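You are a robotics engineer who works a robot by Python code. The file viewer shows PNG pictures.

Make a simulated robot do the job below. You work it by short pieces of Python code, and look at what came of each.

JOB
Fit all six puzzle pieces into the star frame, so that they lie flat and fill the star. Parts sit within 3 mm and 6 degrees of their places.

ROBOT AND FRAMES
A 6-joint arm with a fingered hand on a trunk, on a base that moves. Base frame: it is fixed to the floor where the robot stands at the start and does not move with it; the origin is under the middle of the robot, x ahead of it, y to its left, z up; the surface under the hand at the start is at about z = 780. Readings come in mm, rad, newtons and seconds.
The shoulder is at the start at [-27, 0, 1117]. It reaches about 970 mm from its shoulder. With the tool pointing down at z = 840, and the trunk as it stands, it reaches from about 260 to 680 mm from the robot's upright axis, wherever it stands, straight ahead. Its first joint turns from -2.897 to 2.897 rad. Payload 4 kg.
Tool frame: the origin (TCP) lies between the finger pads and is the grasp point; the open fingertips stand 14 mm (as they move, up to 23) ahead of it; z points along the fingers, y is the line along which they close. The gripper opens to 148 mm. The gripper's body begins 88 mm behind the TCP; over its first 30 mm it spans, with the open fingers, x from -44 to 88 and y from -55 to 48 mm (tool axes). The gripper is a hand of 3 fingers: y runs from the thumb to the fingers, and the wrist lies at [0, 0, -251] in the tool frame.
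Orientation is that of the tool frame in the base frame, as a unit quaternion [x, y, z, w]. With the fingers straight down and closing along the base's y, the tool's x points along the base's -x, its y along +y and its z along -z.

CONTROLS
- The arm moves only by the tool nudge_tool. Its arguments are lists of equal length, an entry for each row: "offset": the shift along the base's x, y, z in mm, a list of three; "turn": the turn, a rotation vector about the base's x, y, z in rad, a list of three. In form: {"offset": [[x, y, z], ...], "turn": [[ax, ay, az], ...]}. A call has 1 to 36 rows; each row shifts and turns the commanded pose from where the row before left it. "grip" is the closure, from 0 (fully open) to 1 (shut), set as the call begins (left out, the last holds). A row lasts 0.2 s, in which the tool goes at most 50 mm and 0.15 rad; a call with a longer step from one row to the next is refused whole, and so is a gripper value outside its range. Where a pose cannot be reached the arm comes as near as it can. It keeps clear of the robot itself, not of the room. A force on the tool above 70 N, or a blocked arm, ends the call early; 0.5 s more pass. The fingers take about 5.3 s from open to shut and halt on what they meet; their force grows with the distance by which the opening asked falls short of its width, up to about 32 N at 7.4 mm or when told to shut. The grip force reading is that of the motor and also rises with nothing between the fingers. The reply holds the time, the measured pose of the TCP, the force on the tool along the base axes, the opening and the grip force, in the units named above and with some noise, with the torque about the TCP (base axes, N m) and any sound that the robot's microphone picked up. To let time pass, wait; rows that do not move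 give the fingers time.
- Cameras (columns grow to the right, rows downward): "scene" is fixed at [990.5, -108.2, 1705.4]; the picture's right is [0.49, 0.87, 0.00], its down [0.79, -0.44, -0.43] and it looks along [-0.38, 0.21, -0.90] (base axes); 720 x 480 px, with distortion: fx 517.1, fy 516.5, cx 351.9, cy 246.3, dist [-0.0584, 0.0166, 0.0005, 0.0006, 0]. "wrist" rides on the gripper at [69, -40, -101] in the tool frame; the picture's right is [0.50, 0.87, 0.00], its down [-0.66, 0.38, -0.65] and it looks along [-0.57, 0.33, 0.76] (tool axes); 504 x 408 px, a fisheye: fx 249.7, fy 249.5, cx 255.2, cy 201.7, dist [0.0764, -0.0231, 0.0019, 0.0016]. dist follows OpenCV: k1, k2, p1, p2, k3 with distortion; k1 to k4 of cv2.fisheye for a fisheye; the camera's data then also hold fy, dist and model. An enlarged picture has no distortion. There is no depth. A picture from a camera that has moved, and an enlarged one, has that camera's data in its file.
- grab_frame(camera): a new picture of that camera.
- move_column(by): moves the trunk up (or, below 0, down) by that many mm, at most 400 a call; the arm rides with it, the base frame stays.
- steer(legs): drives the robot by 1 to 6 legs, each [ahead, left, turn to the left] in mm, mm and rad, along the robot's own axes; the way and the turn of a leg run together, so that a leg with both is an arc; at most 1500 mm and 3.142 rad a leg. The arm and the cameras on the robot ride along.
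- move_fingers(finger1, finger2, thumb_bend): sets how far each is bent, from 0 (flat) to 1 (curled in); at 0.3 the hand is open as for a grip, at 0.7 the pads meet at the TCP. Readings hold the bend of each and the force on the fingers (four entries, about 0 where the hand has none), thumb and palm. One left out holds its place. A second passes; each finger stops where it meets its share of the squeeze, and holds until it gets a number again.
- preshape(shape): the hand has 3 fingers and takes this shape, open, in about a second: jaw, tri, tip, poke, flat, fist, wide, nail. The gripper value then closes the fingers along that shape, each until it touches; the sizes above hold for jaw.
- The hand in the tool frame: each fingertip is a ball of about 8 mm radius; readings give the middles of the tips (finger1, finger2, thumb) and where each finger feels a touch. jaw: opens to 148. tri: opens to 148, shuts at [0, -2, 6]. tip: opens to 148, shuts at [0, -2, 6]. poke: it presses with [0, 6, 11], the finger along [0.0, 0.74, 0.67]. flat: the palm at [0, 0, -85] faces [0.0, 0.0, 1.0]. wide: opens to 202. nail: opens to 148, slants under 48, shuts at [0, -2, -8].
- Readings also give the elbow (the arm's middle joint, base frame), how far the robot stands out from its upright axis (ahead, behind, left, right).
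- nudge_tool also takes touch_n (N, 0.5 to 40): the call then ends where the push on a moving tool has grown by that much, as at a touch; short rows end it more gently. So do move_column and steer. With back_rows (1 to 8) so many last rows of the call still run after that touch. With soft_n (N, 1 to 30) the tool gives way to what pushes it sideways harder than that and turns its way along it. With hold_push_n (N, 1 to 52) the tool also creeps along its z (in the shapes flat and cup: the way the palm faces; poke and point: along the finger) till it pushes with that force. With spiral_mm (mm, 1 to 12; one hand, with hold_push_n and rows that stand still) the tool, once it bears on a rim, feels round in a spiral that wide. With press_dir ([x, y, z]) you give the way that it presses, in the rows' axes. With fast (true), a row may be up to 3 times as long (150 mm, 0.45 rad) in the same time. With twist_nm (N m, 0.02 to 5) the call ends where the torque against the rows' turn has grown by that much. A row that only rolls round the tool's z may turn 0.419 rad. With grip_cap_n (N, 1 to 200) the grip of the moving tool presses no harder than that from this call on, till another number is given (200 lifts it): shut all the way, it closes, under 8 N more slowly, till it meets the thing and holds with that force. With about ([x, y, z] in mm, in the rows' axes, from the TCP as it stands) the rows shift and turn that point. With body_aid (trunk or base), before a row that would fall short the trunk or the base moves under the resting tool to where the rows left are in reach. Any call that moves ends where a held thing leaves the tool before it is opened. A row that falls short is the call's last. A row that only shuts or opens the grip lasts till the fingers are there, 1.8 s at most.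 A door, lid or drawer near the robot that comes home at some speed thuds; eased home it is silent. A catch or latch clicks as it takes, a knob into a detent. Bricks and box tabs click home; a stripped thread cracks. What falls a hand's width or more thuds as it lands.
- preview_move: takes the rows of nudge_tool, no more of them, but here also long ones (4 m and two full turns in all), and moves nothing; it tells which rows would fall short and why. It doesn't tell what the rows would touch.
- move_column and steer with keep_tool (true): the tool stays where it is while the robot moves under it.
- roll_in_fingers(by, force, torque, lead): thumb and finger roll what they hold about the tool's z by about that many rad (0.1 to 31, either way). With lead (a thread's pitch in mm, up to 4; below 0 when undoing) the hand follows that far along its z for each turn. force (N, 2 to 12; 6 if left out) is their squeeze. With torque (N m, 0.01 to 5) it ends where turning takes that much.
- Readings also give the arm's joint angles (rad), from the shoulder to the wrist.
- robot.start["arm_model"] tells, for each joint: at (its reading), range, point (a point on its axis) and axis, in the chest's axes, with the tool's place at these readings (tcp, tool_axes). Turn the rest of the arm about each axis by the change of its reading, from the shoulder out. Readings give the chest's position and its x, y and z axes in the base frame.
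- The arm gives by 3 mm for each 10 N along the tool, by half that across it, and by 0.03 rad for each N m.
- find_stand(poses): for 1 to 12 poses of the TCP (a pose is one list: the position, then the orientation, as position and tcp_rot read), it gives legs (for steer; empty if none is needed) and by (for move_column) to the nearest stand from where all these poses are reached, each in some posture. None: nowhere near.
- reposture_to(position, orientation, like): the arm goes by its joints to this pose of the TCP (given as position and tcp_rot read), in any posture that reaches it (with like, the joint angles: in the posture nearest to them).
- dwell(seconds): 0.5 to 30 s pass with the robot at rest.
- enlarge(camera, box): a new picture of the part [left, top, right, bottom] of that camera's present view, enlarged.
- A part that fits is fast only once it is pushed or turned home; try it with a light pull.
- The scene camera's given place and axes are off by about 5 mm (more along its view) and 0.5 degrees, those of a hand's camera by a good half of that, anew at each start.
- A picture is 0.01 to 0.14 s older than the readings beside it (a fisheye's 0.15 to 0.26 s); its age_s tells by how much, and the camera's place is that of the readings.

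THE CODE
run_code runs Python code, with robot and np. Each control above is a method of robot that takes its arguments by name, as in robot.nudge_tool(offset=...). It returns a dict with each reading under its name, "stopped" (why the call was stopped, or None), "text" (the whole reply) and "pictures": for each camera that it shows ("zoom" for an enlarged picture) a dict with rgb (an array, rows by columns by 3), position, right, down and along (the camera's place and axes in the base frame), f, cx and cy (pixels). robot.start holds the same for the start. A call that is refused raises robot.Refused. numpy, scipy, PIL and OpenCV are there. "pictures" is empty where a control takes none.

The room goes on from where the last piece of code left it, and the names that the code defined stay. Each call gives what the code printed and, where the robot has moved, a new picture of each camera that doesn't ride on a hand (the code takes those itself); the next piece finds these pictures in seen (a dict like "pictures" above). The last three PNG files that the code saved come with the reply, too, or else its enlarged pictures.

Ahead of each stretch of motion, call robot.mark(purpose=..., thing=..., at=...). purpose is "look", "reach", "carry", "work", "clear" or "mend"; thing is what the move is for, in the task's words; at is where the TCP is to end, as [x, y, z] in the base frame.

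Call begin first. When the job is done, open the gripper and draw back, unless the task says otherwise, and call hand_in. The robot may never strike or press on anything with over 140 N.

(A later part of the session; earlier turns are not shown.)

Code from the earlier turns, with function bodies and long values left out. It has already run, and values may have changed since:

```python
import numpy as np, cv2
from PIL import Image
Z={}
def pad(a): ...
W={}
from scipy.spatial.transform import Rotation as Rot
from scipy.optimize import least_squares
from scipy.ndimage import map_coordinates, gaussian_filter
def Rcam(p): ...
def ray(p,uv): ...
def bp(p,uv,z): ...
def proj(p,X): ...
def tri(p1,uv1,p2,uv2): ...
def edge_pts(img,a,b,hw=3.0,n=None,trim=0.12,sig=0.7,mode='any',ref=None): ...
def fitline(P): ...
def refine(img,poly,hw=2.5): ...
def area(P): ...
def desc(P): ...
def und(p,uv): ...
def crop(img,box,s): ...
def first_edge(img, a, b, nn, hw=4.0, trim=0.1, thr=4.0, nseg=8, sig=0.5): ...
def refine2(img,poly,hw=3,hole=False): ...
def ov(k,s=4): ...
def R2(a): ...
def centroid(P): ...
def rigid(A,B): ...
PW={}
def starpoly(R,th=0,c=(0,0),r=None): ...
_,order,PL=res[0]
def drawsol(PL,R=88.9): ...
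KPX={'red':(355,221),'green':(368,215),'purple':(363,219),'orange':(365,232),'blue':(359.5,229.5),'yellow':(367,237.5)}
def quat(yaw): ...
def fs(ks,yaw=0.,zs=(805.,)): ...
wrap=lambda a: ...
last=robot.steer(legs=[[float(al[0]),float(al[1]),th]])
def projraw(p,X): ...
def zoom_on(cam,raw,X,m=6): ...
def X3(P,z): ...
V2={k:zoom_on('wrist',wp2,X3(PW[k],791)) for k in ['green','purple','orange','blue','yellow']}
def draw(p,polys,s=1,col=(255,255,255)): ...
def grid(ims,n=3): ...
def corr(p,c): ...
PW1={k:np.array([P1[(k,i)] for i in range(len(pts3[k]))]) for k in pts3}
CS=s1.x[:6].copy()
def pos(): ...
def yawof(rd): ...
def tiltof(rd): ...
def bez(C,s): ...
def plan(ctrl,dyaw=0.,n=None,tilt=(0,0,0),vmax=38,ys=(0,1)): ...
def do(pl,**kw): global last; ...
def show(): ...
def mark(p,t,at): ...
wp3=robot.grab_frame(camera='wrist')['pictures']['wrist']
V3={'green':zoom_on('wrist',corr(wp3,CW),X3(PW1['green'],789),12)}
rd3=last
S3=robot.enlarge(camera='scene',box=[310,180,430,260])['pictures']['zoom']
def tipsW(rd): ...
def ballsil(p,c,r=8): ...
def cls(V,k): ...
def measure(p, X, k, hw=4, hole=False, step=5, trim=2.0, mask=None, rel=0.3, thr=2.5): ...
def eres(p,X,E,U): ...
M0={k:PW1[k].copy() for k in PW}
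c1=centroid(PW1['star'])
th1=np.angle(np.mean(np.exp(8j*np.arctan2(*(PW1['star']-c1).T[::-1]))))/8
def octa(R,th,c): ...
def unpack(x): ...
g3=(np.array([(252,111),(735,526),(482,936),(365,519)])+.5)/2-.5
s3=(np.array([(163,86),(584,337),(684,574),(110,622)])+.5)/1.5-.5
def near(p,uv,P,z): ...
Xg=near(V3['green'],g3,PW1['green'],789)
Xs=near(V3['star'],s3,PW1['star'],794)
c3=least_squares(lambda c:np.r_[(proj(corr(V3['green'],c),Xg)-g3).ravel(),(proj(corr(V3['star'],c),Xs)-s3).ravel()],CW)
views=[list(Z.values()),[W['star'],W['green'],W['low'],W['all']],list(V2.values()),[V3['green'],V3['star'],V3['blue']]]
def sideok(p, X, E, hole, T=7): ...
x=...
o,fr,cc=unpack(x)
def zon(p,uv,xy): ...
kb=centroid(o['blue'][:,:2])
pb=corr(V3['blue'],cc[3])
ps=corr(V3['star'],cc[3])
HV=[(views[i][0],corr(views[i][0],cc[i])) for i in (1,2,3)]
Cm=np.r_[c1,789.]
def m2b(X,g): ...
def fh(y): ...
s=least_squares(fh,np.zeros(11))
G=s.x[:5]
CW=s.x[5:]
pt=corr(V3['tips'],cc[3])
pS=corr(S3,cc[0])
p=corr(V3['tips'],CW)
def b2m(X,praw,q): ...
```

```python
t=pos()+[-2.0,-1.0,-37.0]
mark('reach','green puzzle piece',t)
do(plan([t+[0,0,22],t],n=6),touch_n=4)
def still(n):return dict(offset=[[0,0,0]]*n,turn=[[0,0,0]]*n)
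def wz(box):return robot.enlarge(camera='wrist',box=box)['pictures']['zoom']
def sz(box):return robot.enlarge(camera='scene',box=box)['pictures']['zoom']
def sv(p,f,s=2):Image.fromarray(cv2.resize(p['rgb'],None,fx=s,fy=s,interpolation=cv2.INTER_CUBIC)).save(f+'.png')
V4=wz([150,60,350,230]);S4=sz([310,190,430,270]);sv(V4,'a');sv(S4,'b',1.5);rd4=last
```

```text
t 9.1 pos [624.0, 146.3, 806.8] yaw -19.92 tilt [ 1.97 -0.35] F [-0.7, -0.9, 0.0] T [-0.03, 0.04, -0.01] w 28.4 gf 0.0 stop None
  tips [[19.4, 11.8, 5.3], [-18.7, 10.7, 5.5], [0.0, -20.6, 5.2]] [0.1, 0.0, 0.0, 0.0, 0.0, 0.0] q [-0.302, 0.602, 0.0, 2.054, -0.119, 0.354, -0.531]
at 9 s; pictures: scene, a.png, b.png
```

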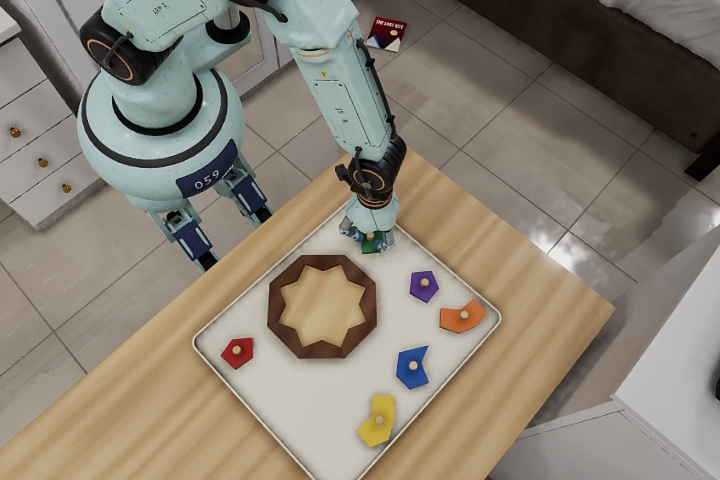

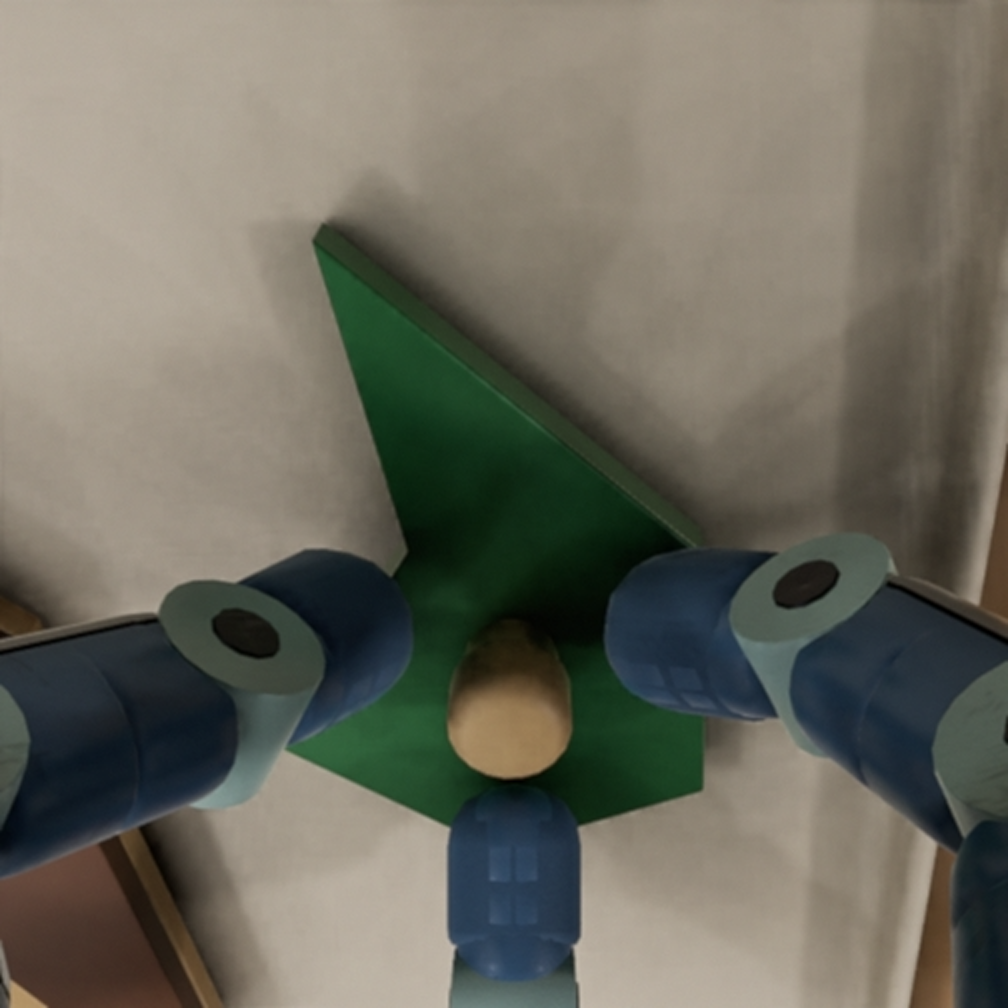

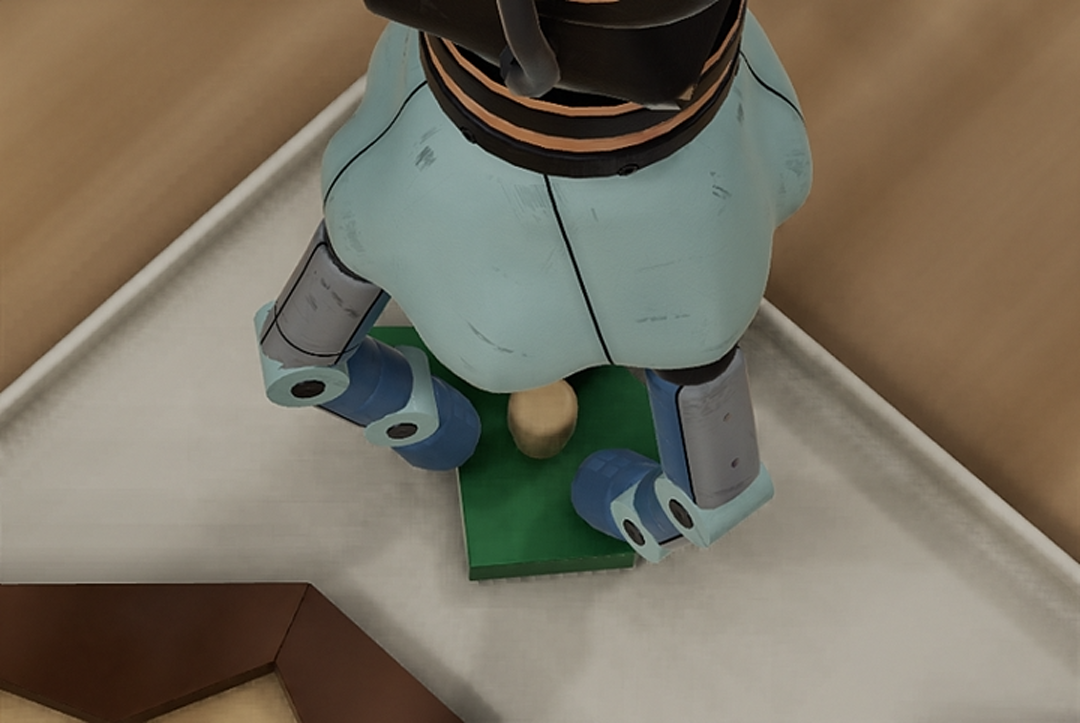

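```python
def setpose(p,Rm,t):
    q=dict(p);q['position']=np.array(t,float);q['right'],q['down'],q['along']=Rm.T;return q
def fitcam(pics,objs,q0,hws=(12,6,3),srot=3.,spos=10.,masks=None):
    # pose of one camera stand in the model frame; objs: list of (X,cls,hole)
    c=np.zeros(6);base=[setpose(p,Rcam(q0),q0['position']) for p in pics]
    for hw in hws:
        OB=[]
        for j,p in enumerate(base):
            q=corr(p,c)
            for X,k,h in objs:
                E,U=measure(q,X,k,hw,hole=h,mask=None if masks is None else masks[j],rel=0.2)
                if len(E):
                    ok=sideok(q,X,E,h);OB.append((j,X,E[ok],U[ok]))
        def f(c):
            qs=[corr(p,c) for p in base];r=np.concatenate([eres(qs[j],X,E,U) for j,X,E,U in OB]);s=max(.5,hw/5)
            return np.r_[np.sign(r)*s*np.sqrt(np.log1p((r/s)**2)),c[:3]/spos,c[3:]/srot]
        s=least_squares(f,c);c=s.x
    return corr(base[0],c),c,OB,(len(s.fun)-6,np.median(np.abs(s.fun)).round(2))
q0=setpose(V4,Rcam(pt),pt['position']+V4['position']-V3['tips']['position'])
q4,c,OB,st=fitcam([V4],[(o['green'],'green',False),(o['out'],'frame',False)],q0);print(c,st,q4['position']-pt['position'],V4['position']-V3['tips']['position'],pos()-rd3['position'])
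print('tcp',b2m(pos(),V4,q4))
pS4=corr(S4,cc[0])
for nm,a,b in [('thumb dip',(401,431),(246,632))]:print(nm,tri(pS4,(np.array(a)+.5)/1.5-.5,q4,(np.array(b)+.5)/2-.5))
print('before',tri(pS,(np.array((556,595))+.5)/2-.5,pt,(np.array((164,308))+.5)/2-.5))
print('pip before',tri(pS,(np.array((427,533))+.5)/2-.5,ps,(np.array((471,460))+.5)/1.5-.5))
```

```text
[-3.55  1.86 -3.81  0.13  4.06 -2.73] (104, np.float64(0.3)) [ -3.38  -3.   -35.41] [ -2.9   0.7 -39.5] [ -1.2  -1.9 -38.5]
tcp [624.71 143.91 807.36]
thumb dip (array([616.78, 118.01, 804.9 ]), array([0.29, 0.72, 0.06]))
before (array([618.88, 120.51, 841.99]), array([-0.02, -0.05, -0.  ]))
pip before (array([612.37,  99.01, 872.27]), array([ 1.84,  2.87, -0.12]))
at 9 s; pictures: none, as the robot has not moved
```

```python
for p in [wp3,*V3.values(),V4]:print(p['position'],p['along']*1000,p['age_s'])
def drawfit(q,objs,OB,s=2,j0=0):
    im=draw(q,[X for X,_,_ in objs],s)
    for j,X,E,U in OB:
        if j==j0:
            for u in U:cv2.circle(im,tuple(np.round((u+.5)*s-.5).astype(int)),2,(255,0,255),-1)
    return im
q0=setpose(V4,Rcam(pt),pt['position']+[-2,-1,-37.3]);objs=[(o['green'],'green',False),(o['out'],'frame',False)]
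q4,c,OB,st=fitcam([V4],objs,q0);print(c,st,q4['position']-pt['position'])
print(tri(pS4,(np.array((401,431))+.5)/1.5-.5,q4,(np.array((246,632))+.5)/2-.5))
Image.fromarray(drawfit(q4,objs,OB)).save('a.png')
```

```text
[550.5 134.3 947.6] [ 643.9  114.6 -756.5] 0.232
[550.5 134.3 947.6] [ 643.9  114.6 -756.5] 0.232
[550.5 134.3 947.6] [ 643.9  114.6 -756.5] 0.232
[550.5 134.3 947.6] [ 643.9  114.6 -756.5] 0.232
[550.5 134.3 947.6] [ 643.9  114.6 -756.5] 0.232
[547.6 135.  908.1] [ 644.7  115.9 -755.5] 0.216
[-1.73 -0.04 -2.54  0.15  4.07 -2.72] (104, np.float64(0.3)) [ -3.38  -3.   -35.41]
(array([616.78, 118.01, 804.9 ]), array([0.29, 0.72, 0.06]))
at 9 s; pictures: a.png
```

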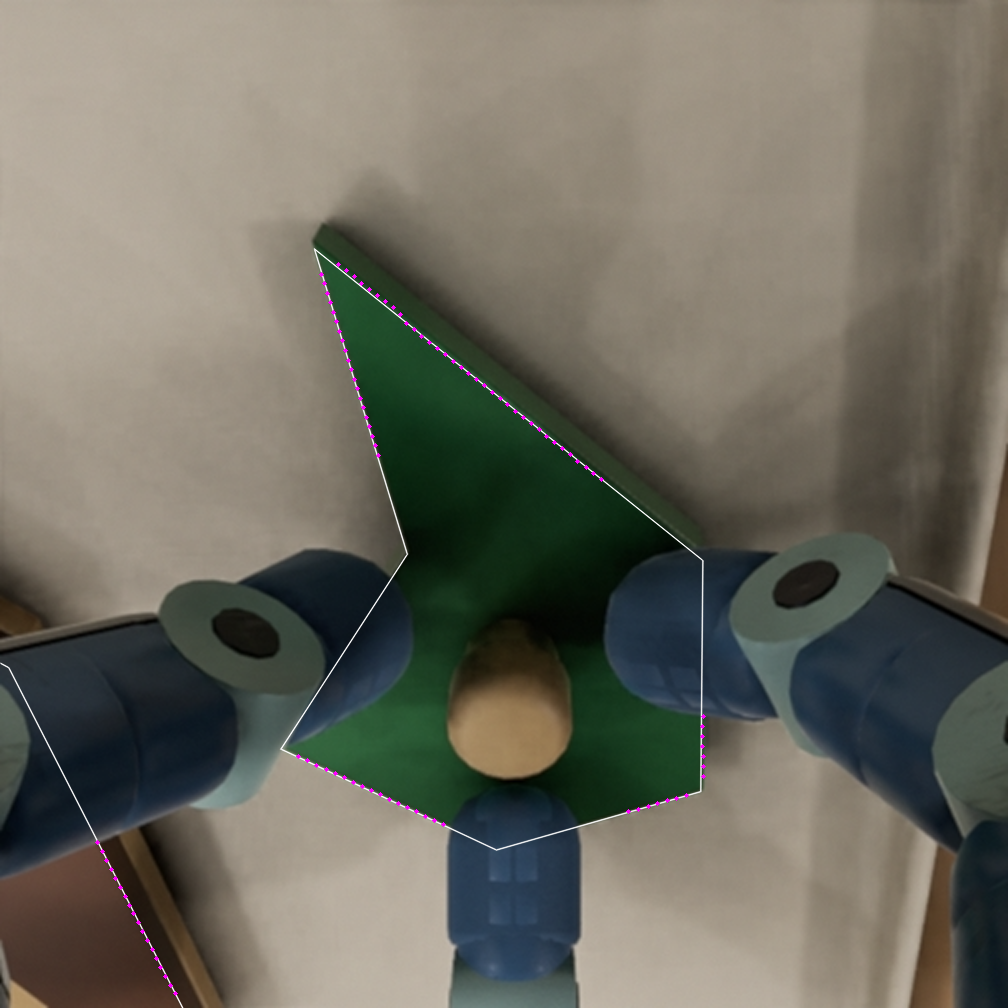

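```python
do(still(1),grip=1.0,grip_cap_n=16);print(last['text'])
V5=wz([150,60,350,230]);S5=sz([310,190,430,270]);rd5=last
Image.fromarray(draw(setpose(V5,Rcam(q4),q4['position']),[o['green'],o['out']],2)).save('a.png')
Image.fromarray(draw(corr(S5,cc[0]),[o['green'],o['out']],2)).save('b.png')
```

```text
t 10.4 pos [624.0, 146.4, 806.9] yaw -19.92 tilt [ 1.97 -0.35] F [0.0, 0.6, 0.2] T [0.0, 0.03, -0.05] w 11.6 gf 15.9 stop None
  tips [[10.2, 6.0, 5.1], [-11.4, 6.6, 5.2], [0.2, -13.8, 5.5]] [13.5, 13.6, 0.1, 0.1, 14.2, 0.0] q [-0.302, 0.6, 0.0, 2.054, -0.119, 0.353, -0.531]
time_s: 10.4
position: [624.0, 146.4, 806.9]
tcp_rot: [0.173, 0.985, 0.001, 0.0]
contact_force: [0.0, 0.6, 0.2]
mean force: [-0.05, 0.11, 0.28]
wrist_torque: [0.0, 0.03, -0.05]
grip_width: 11.6
grasp_force: 15.9
shape: jaw
bend: [0.68, 0.68, 0.66]
finger forces: [13.5, 13.6, 0.1, 0.1, 14.2, 0.0]
fingertips: [[10.2, 6.0, 5.1], [-11.4, 6.6, 5.2], [0.2, -13.8, 5.5]]
touch: [[5.9, 3.3, 6.4], [-7.7, 2.7, 6.0], [0.2, -7.4, 6.4]]
joint angles: [-0.302, 0.6, 0.0, 2.054, -0.119, 0.353, -0.531]
elbow: [500.7, 52.9, 1368.5]
joints allow a turn about the tool's z of: [3.491, -2.443]
trunk travel left (down, up): [-267.0, 49.0]
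robot x, y, heading: [287.2, -86.4, 0.284]
stands out: [445.0, 283.0, 341.0, 260.0]
chest position: [233.9, -101.2, 1120.6]
chest axes: [[0.9515, 0.2741, -0.1399], [-0.2768, 0.9609, 0.0], [0.1345, 0.0387, 0.9902]]
at 10 s; pictures: scene, a.png, b.png
```

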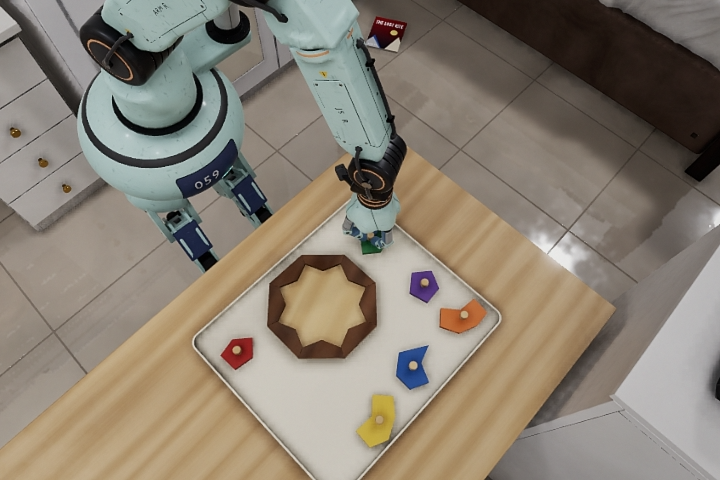

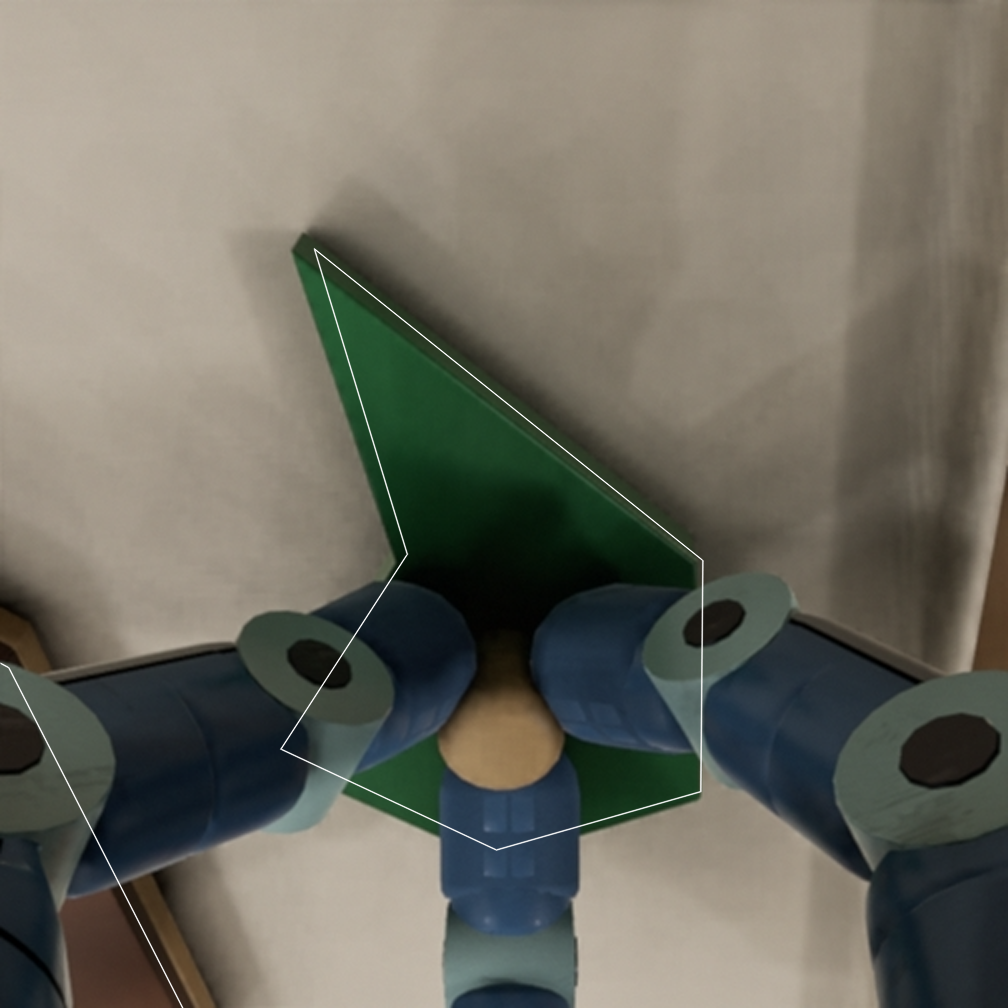

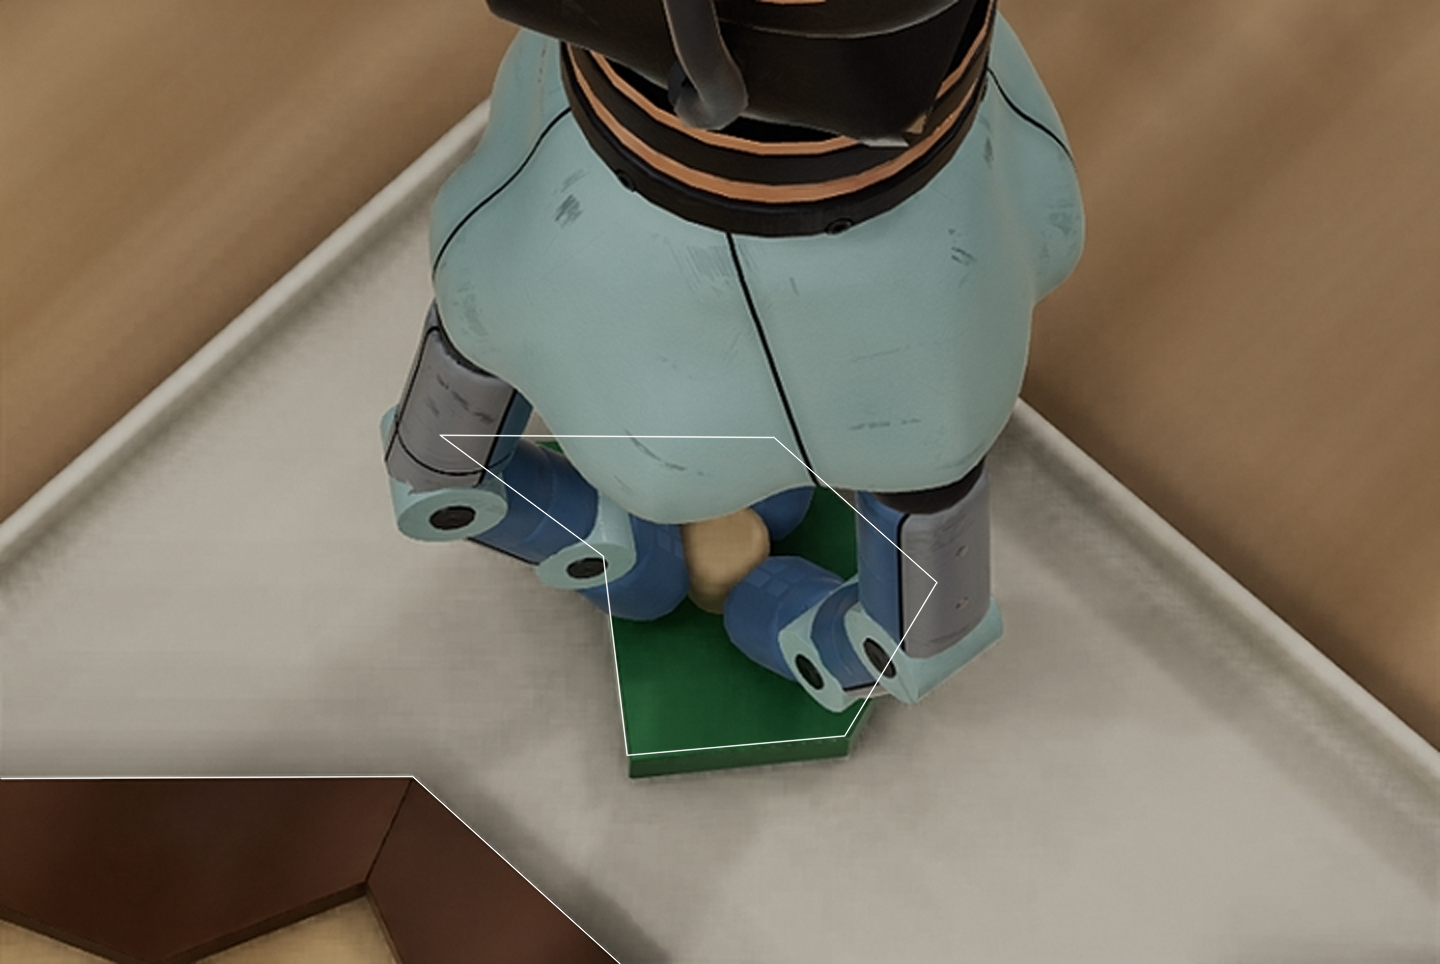

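```python
LOC={k:o[k][:,:2]-centroid(o[k][:,:2]) for k in PW};HOME={k:np.r_[centroid(o[k][:,:2]),0.] for k in PW}
def poly(k,ps):return LOC[k]@R2(ps[2]).T+ps[:2]
SI=o['in'][:,:2].copy();aS=fr[2]+2*np.pi/4
T0={}
for k in PW:
    th,t=rigid(LOC[k],PL[k]@R2(aS).T+fr[:2]);T0[k]=np.r_[t,th]
# facing edge pairs
PAIRS=[]
for k in PW:
    P=poly(k,T0[k]);m=(P+np.roll(P,-1,0))/2
    for i in range(len(P)):
        best=None
        for k2 in list(PW)+['frame']:
            if k2==k:continue
            Q=SI[::-1] if k2=='frame' else poly(k2,T0[k2]);d=np.linalg.norm((Q+np.roll(Q,-1,0))/2-m[i],axis=1)
            if best is None or d.min()<best[0]:best=(d.min(),k2,int(d.argmin()))
        PAIRS.append((k,i,best[1],best[2]))
def gap(T,pr):
    k,i,k2,j=pr;P=poly(k,T[k]);Q=SI[::-1] if k2=='frame' else poly(k2,T[k2]);t=Q[(j+1)%len(Q)]-Q[j];n=np.array([t[1],-t[0]])/np.linalg.norm(t)
    return (P[[i,(i+1)%len(P)]]-Q[j])@n
def layout(fixed={},ratio=0.6):
    ks=[k for k in PW if k not in fixed]
    def mk(y):T=dict(fixed);T.update({k:T0[k]+y[3*i:3*i+3]*[1,1,.02] for i,k in enumerate(ks)});return T
    def f(y):
        T=mk(y);return np.concatenate([(gap(T,p)-y[-1]*(ratio if p[2]=='frame' else 1))*(1.4 if p[2]=='frame' or p[2] in fixed else 1) for p in PAIRS if p[0] in ks])
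    s=least_squares(f,np.r_[np.zeros(3*len(ks)),1]);return mk(s.x),s.x[-1]
def gaps(T,k):
    for p in PAIRS:
        if p[0]==k and (p[2] in T or p[2]=='frame'):print('   ',p[1],p[2],gap(T,p),end='')
    print()
TG,g_=layout();print(g_)
for k in PW:print(k,TG[k][:2],np.degrees(TG[k][2]));gaps(TG,k)
```

```text
1.2076272894132227
red [668.82  42.09] 17.53355915511107
    0 purple [1.12 1.3 ]    1 orange [1.21 1.14]    2 frame [0.91 0.65]    3 frame [0.65 0.7 ]    4 yellow [1.26 1.23]
green [754.47 -12.56] 62.43009801150142
    0 frame [0.63 0.72]    1 frame [0.68 0.81]    2 orange [1.29 1.1 ]    3 purple [1.17 1.08]    4 blue [1.25 1.24]    5 frame [0.75 0.63]
purple [702.93   1.71] 47.49612217047504
    0 green [1.08 1.17]    1 orange [1.19 1.25]    2 red [1.3  1.12]    3 yellow [1.03 1.23]    4 blue [1.33 1.22]
orange [727.67  47.98] -105.49954071440773
    0 red [1.14 1.21]    1 purple [1.25 1.19]    2 green [1.1  1.29]    3 frame [0.8  0.78]    4 frame [0.84 0.47]    5 frame [0.67 0.72]    6 frame [0.81 0.83]
blue [708.88 -50.65] -131.54707125524493
    0 yellow [1.19 1.21]    1 frame [0.82 0.76]    2 frame [0.76 0.76]    3 frame [0.76 0.72]    4 green [1.24 1.25]    5 purple [1.22 1.33]
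yellow [652.15 -14.94] -18.41602267131467
    0 frame [0.59 0.78]    1 frame [0.74 0.76]    2 blue [1.21 1.19]    3 purple [1.23 1.03]    4 red [1.23 1.26]    5 frame [0.75 0.72]    6 frame [0.76 0.64]
at 10 s; pictures: none, as the robot has not moved
```

```python
p0=pos();d=(TG['green'][:2]-[626.7,149.0])*0.993;t=np.r_[p0[:2]+d,p0[2]+17.5]
pl=plan([p0+[0,0,55],t+[0,0,40],t],TG['green'][2]-np.radians(0.7),n=14,ys=(0.1,0.95))
print(robot.preview_move(**pl)['text'])
mark('carry','green puzzle piece',t-[0,0,11])
do(pl)
def look():
    raw=robot.grab_frame(camera='wrist')['pictures']['wrist']
    return dict(rd=last,raw=raw,w=wz([150,60,350,230]),wide=wz([90,20,420,290]),s=sz([262,266,382,346]),s2=sz([232,246,412,366]))
L=look();LK={'green_hover':L};sv(L['w'],'a');sv(L['wide'],'b');sv(L['s2'],'c')
```

```text
every row is in reach
fingertips at the last pose, as now bent (base frame): [[739.0, -15.0, 820.0], [755.0, -1.0, 820.0], [759.0, -22.0, 820.0]]
t 13.5 pos [750.4, -13.8, 824.7] yaw 41.47 tilt [-3.03 -3.29] F [0.0, 0.2, 0.0] T [-0.01, 0.02, 0.01] w 11.5 gf 16.2 stop None
  tips [[10.2, 6.0, 5.1], [-11.4, 6.6, 5.2], [0.2, -13.8, 5.5]] [13.7, 13.8, 0.1, 0.1, 14.5, 0.0] q [0.117, 0.639, 0.0, 1.845, 0.031, 0.517, -2.159]
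at 14 s; pictures: scene, a.png, b.png, c.png
```

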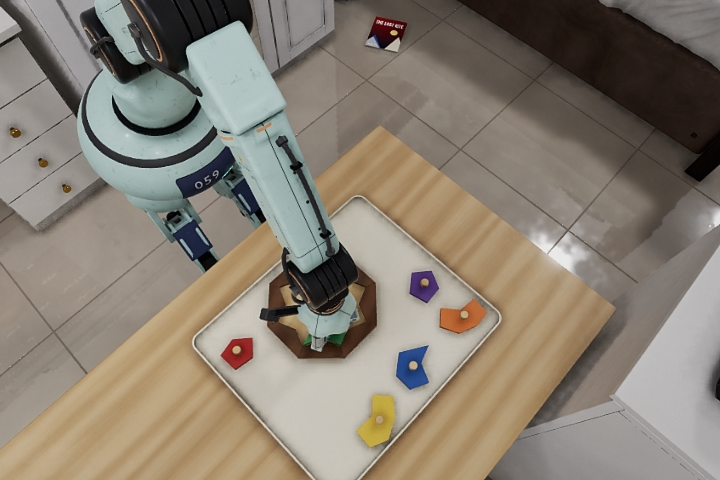

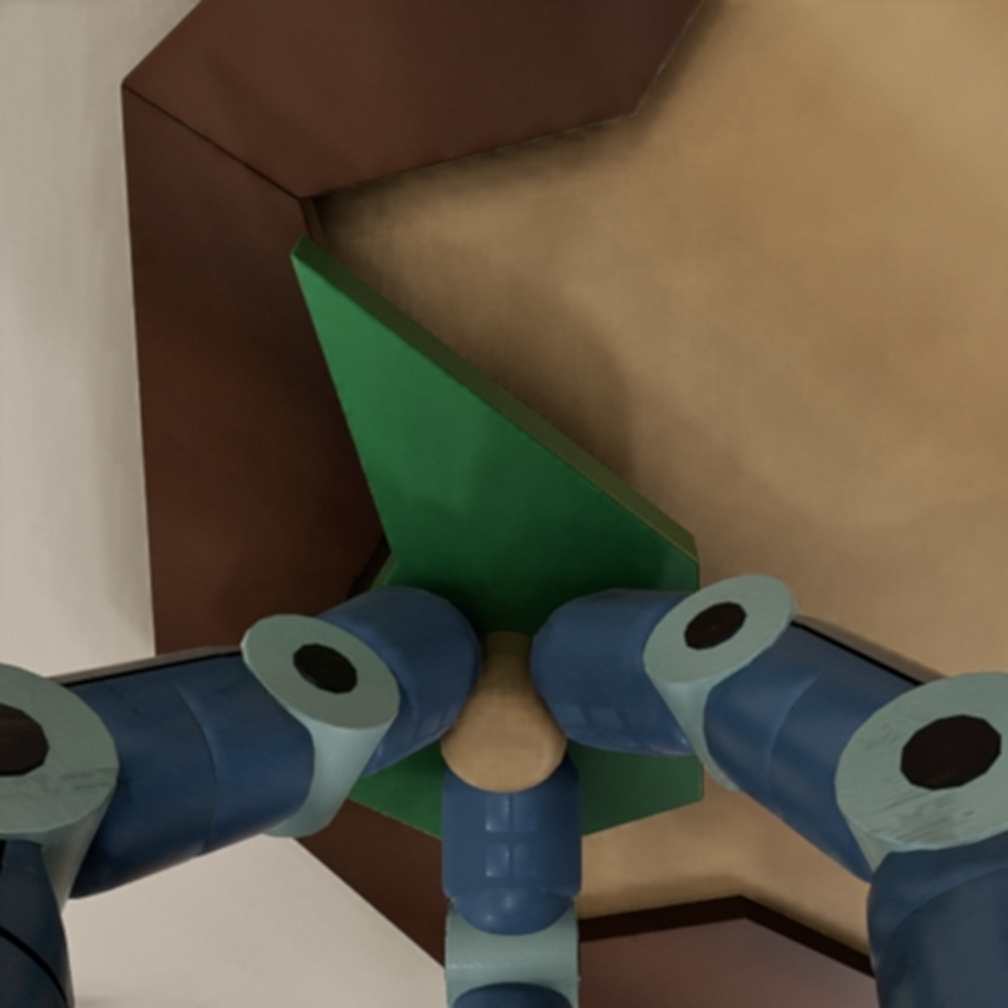

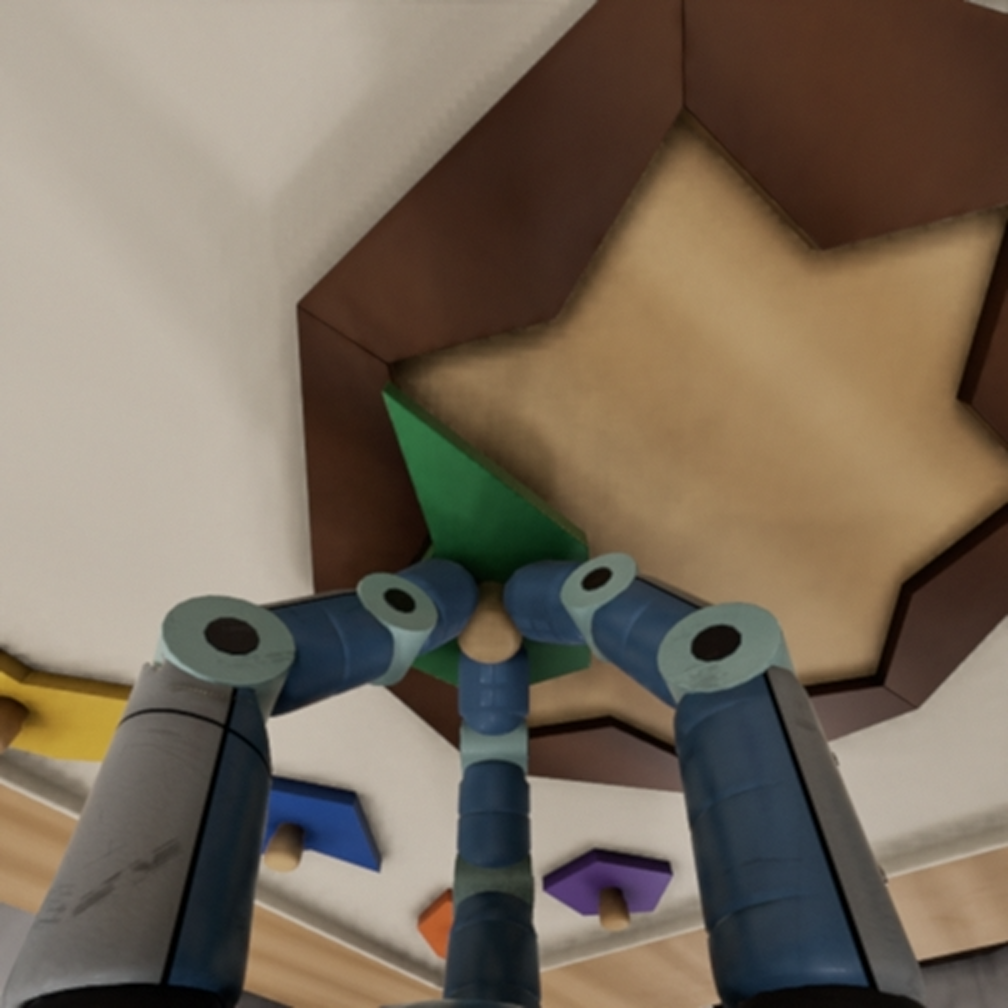

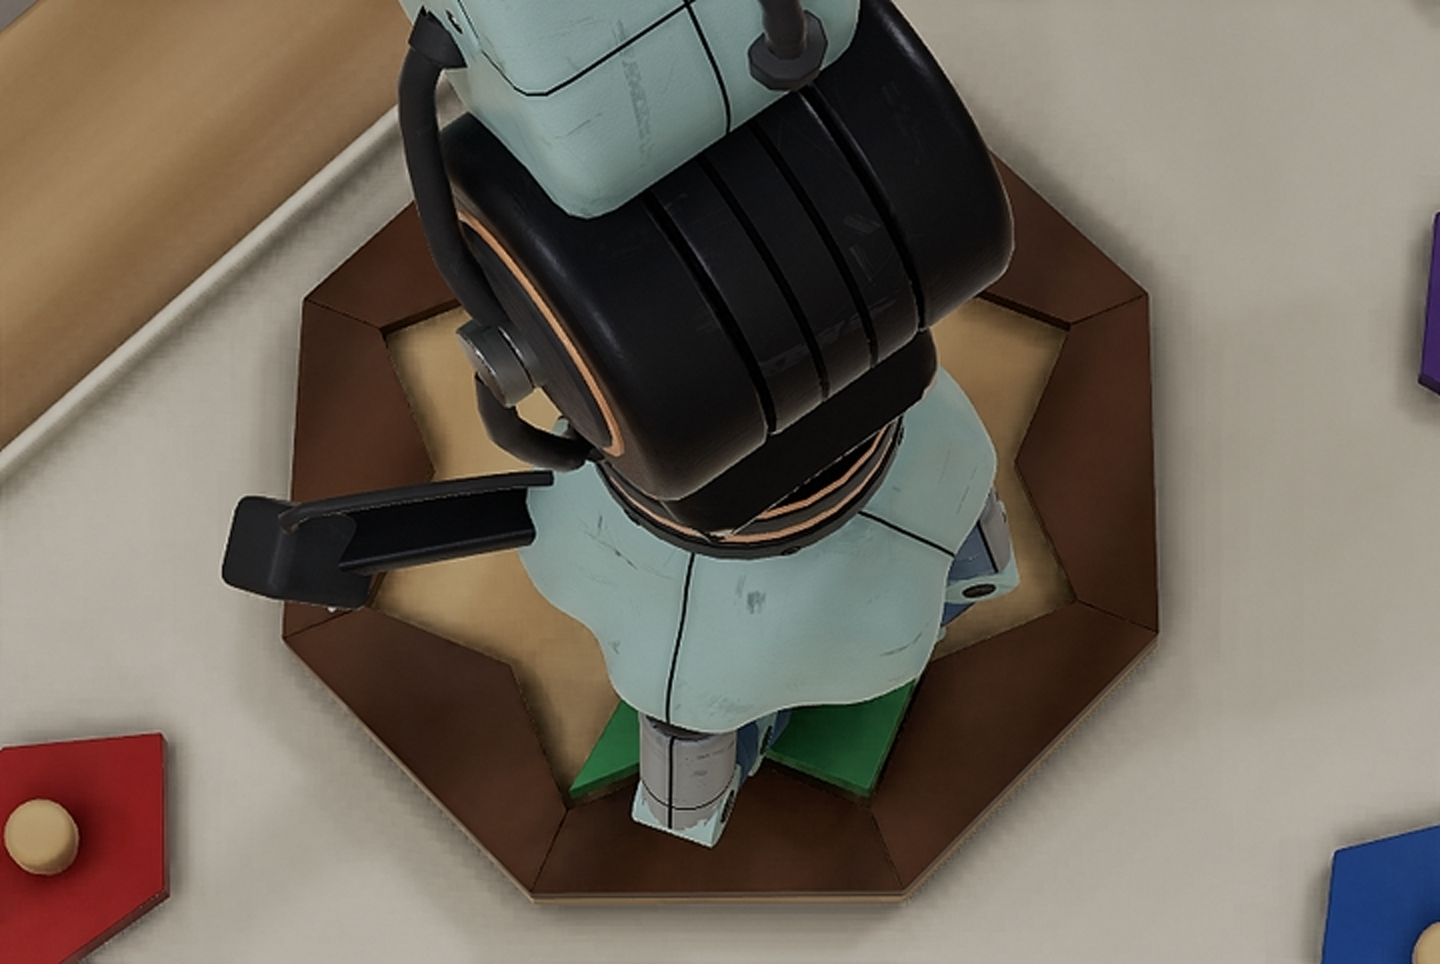

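```python
TH=7.7
def sidew(p,X,hole,T):
    N=len(X);mid=(X+np.roll(X,-1,0))/2;t=np.roll(X,-1,0)-X;n=np.c_[t[:,1],-t[:,0]]*(-1 if hole else 1)
    vis=((p['position']-mid)[:,:2]*n).sum(1)>0;return np.abs(eres(p,X,np.arange(N),proj(p,mid-[0,0,T])))*np.where(vis,1,-1)
_cls=cls
def cls(V,k):
    if k.endswith('_side'):
        hsv=cv2.cvtColor((np.clip(V,0,255)/255).astype(np.float32).reshape(1,-1,3),cv2.COLOR_RGB2HSV)[0];h,s,v=hsv.T
        lo,hi={'red':(-20,12),'orange':(8,29),'yellow':(36,58),'green':(70,165),'blue':(205,240),'purple':(250,330)}[k[:-5]]
        return ((h-lo)%360<hi-lo)&(s>.25)
    return _cls(V,k)
# mask of the closed hand in the wide wrist picture (2x pixels)
HM=[[(0,1008),(120,700),(150,660),(165,605),(230,588),(270,602),(355,590),(370,568),(405,565),(425,553),(470,562),(490,580),(515,562),(575,560),(610,548),(640,560),(645,582),(700,603),(750,598),(785,620),(800,680),(850,770),(945,1008),(690,1008),(668,705),(590,655),(535,650),(535,760),(545,1008),(440,1008),(452,655),(425,655),(395,692),(360,690),(278,722),(275,780),(250,1008)]]
HMc=dict(f=L['wide']['f'],cx=L['wide']['cx'],cy=L['wide']['cy'])
def handmask(p,grow=3):
    P=(np.array(HM[0])/2-[HMc['cx'],HMc['cy']])/HMc['f']*p['f']+[p['cx'],p['cy']];m=np.zeros(p['rgb'].shape[:2],np.uint8)
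    cv2.fillPoly(m,[np.round(P).astype(np.int32)],1);return cv2.dilate(m,np.ones((2*grow+1,)*2,np.uint8))
def rob(r,hw):s=max(.5,hw/4);return np.sign(r)*s*np.sqrt(np.log1p((r/s)**2))
def fitcam(pics,objs,q0,hws=(12,7,4,2.2,2.2),srot=10.,spos=10.,masks=None):
    c=np.zeros(6);base=[setpose(p,Rcam(q0),q0['position']) for p in pics]
    for hw in hws:
        OB=[]
        for j,p in enumerate(base):
            q=corr(p,c)
            for X,k,h in objs:
                E,U=measure(q,X,k,hw,hole=h,mask=None if masks is None else masks[j],rel=0.3 if hw>3 else 0.7)
                if len(E):
                    wd=sidew(q,X,h,6)[E];ok=(wd<0.3)|(wd>5);OB.append((j,X,E[ok],U[ok]))
        def f(c):
            qs=[corr(p,c) for p in base];return np.r_[rob(np.concatenate([eres(qs[j],X,E,U) for j,X,E,U in OB]),hw),c[:3]/spos,c[3:]/srot]
        s=least_squares(f,c);c=s.x
    return [corr(p,c) for p in base],c,OB,(len(s.fun)-6,float(np.median(np.abs(s.fun)).round(2)))
def p3(k,y,dz=0):
    # y: x,y,yaw,z(top),tiltx,tilty (mrad)
    return (Rot.from_rotvec([y[4]/1e3,y[5]/1e3,0])*Rot.from_rotvec([0,0,y[2]])).apply(X3(LOC[k],dz))+[y[0],y[1],y[3]]
def fitpiece(k,qs,y0,masks=None,hws=(14,8,4,2.2,2.2),sz_=1.,st=10.,bottom=True):
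    y0=np.array(y0,float);y=y0.copy()
    for hw in hws:
        OB=[]
        for j,q in enumerate(qs):
            X=p3(k,y);wd=sidew(q,X,False,TH);m=None if masks is None else masks[j]
            E,U=measure(q,X,k,hw,mask=m,rel=0.4 if hw>3 else 0.8,step=4);ok=(wd[E]<0.5)|(wd[E]>(0 if hw>5 else 5));OB.append((j,0,E[ok],U[ok]))
            if bottom and hw<5:
                E,U=measure(q,p3(k,y,-TH),k+'_side',hw,mask=m,rel=.9,step=4);ok=wd[E]>6;OB.append((j,-TH,E[ok],U[ok]))
        def f(y):return np.r_[rob(np.concatenate([eres(qs[j],p3(k,y,dz),E,U) for j,dz,E,U in OB]),hw),(y-y0)/[20,20,1,sz_*(1 if hw<5 else .02),st*(1 if hw<5 else .02),st*(1 if hw<5 else .02)]]
        s=least_squares(f,y,x_scale=[1,1,.02,1,20,20]);y=s.x
    sd=np.sqrt(np.diag(np.linalg.inv(s.jac.T@s.jac)))
    return y,[(j,None,E,U) for j,dz,E,U in OB],(len(s.fun)-6,float(np.median(np.abs(s.fun)).round(2)),sd)
def b2mG(X):return Rot.from_rotvec([0,0,-G[3]/1000]).apply(X-Cm-G[:3])/(1+G[4]/1000)+Cm
STATE={k:np.r_[HOME[k],789.,0,0] for k in PW}
def statics(ex):return [(o['in'],'frame',True),(o['out'],'frame',False)]+[(p3(k,STATE[k]),k,False) for k in PW if k!=ex]
def cams(L,ex):
    a=corr(L['w'],CW);q0=setpose(L['w'],Rcam(a),b2mG(a['position']));pics=[L['w'],L['wide']]+L.get('more',[]);mk=[handmask(p) for p in pics]
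    qw,c,OBw,st=fitcam(pics,statics(ex),q0,masks=mk);print('wrist',qw[0]['position']-q0['position'],c[3:],st)
    qs,c,OBs,st=fitcam([L['s'],L['s2']],statics(ex),corr(L['s'],cc[0]),hws=(5,3,2.2),spos=0.05);print('scene',c,st)
    L.update(qw=qw,qs=qs,mk=mk,OBw=OBw,OBs=OBs)
def rep(k,y,st=''):print(k,'xy',y[:2],'yaw %.2f z %.2f'%(np.degrees(y[2]),y[3]),'tilt',y[4:],'| to go',TG[k][:2]-y[:2],'%.2f deg'%np.degrees(TG[k][2]-y[2]),st)
def held(L,k,z):
    y0=np.r_[TG[k],z,0,0]
    y,OB,st=fitpiece(k,[L['qw'][0]],y0,[L['mk'][0]]);rep(k,y,st)
    y,OB,st=fitpiece(k,[L['qw'][0],L['qs'][0]],np.r_[y[:4],0,0],[L['mk'][0],None],hws=(6,4,2.2,2.2));rep(k,y,st)
    ob=statics(k)+[(p3(k,y),0,0)]
    Image.fromarray(drawfit(L['qw'][0],ob,OB+L['OBw'][:0]+[b for b in L['OBw'] if b[0]==0])).save('a.png');Image.fromarray(drawfit(L['qs'][0],ob,OB,j0=1)).save('b.png')
    return y
cams(L,'green');y=held(L,'green',806.6)
Image.fromarray(drawfit(L['qw'][1],statics('green'),L['OBw'],j0=1)).save('c.png')
```

```text
wrist [2.77 0.77 1.86] [-1.64  4.    3.32] (378, 0.09)
scene [ 0.    0.   -0.03 -0.08  0.02 -0.  ] (434, 0.17)
green xy [754.76 -12.08] yaw 62.66 z 806.75 tilt [-3.97  3.64] | to go [-0.29 -0.48] -0.23 deg (150, 0.09, array([0.27, 0.17, 0.  , 0.98, 8.5 , 7.  ]))
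green xy [754.49 -12.28] yaw 62.66 z 807.84 tilt [-2.41  2.08] | to go [-0.02 -0.28] -0.23 deg (207, 0.15, array([0.07, 0.07, 0.  , 0.25, 5.26, 5.77]))
at 14 s; pictures: a.png, b.png, c.png
```

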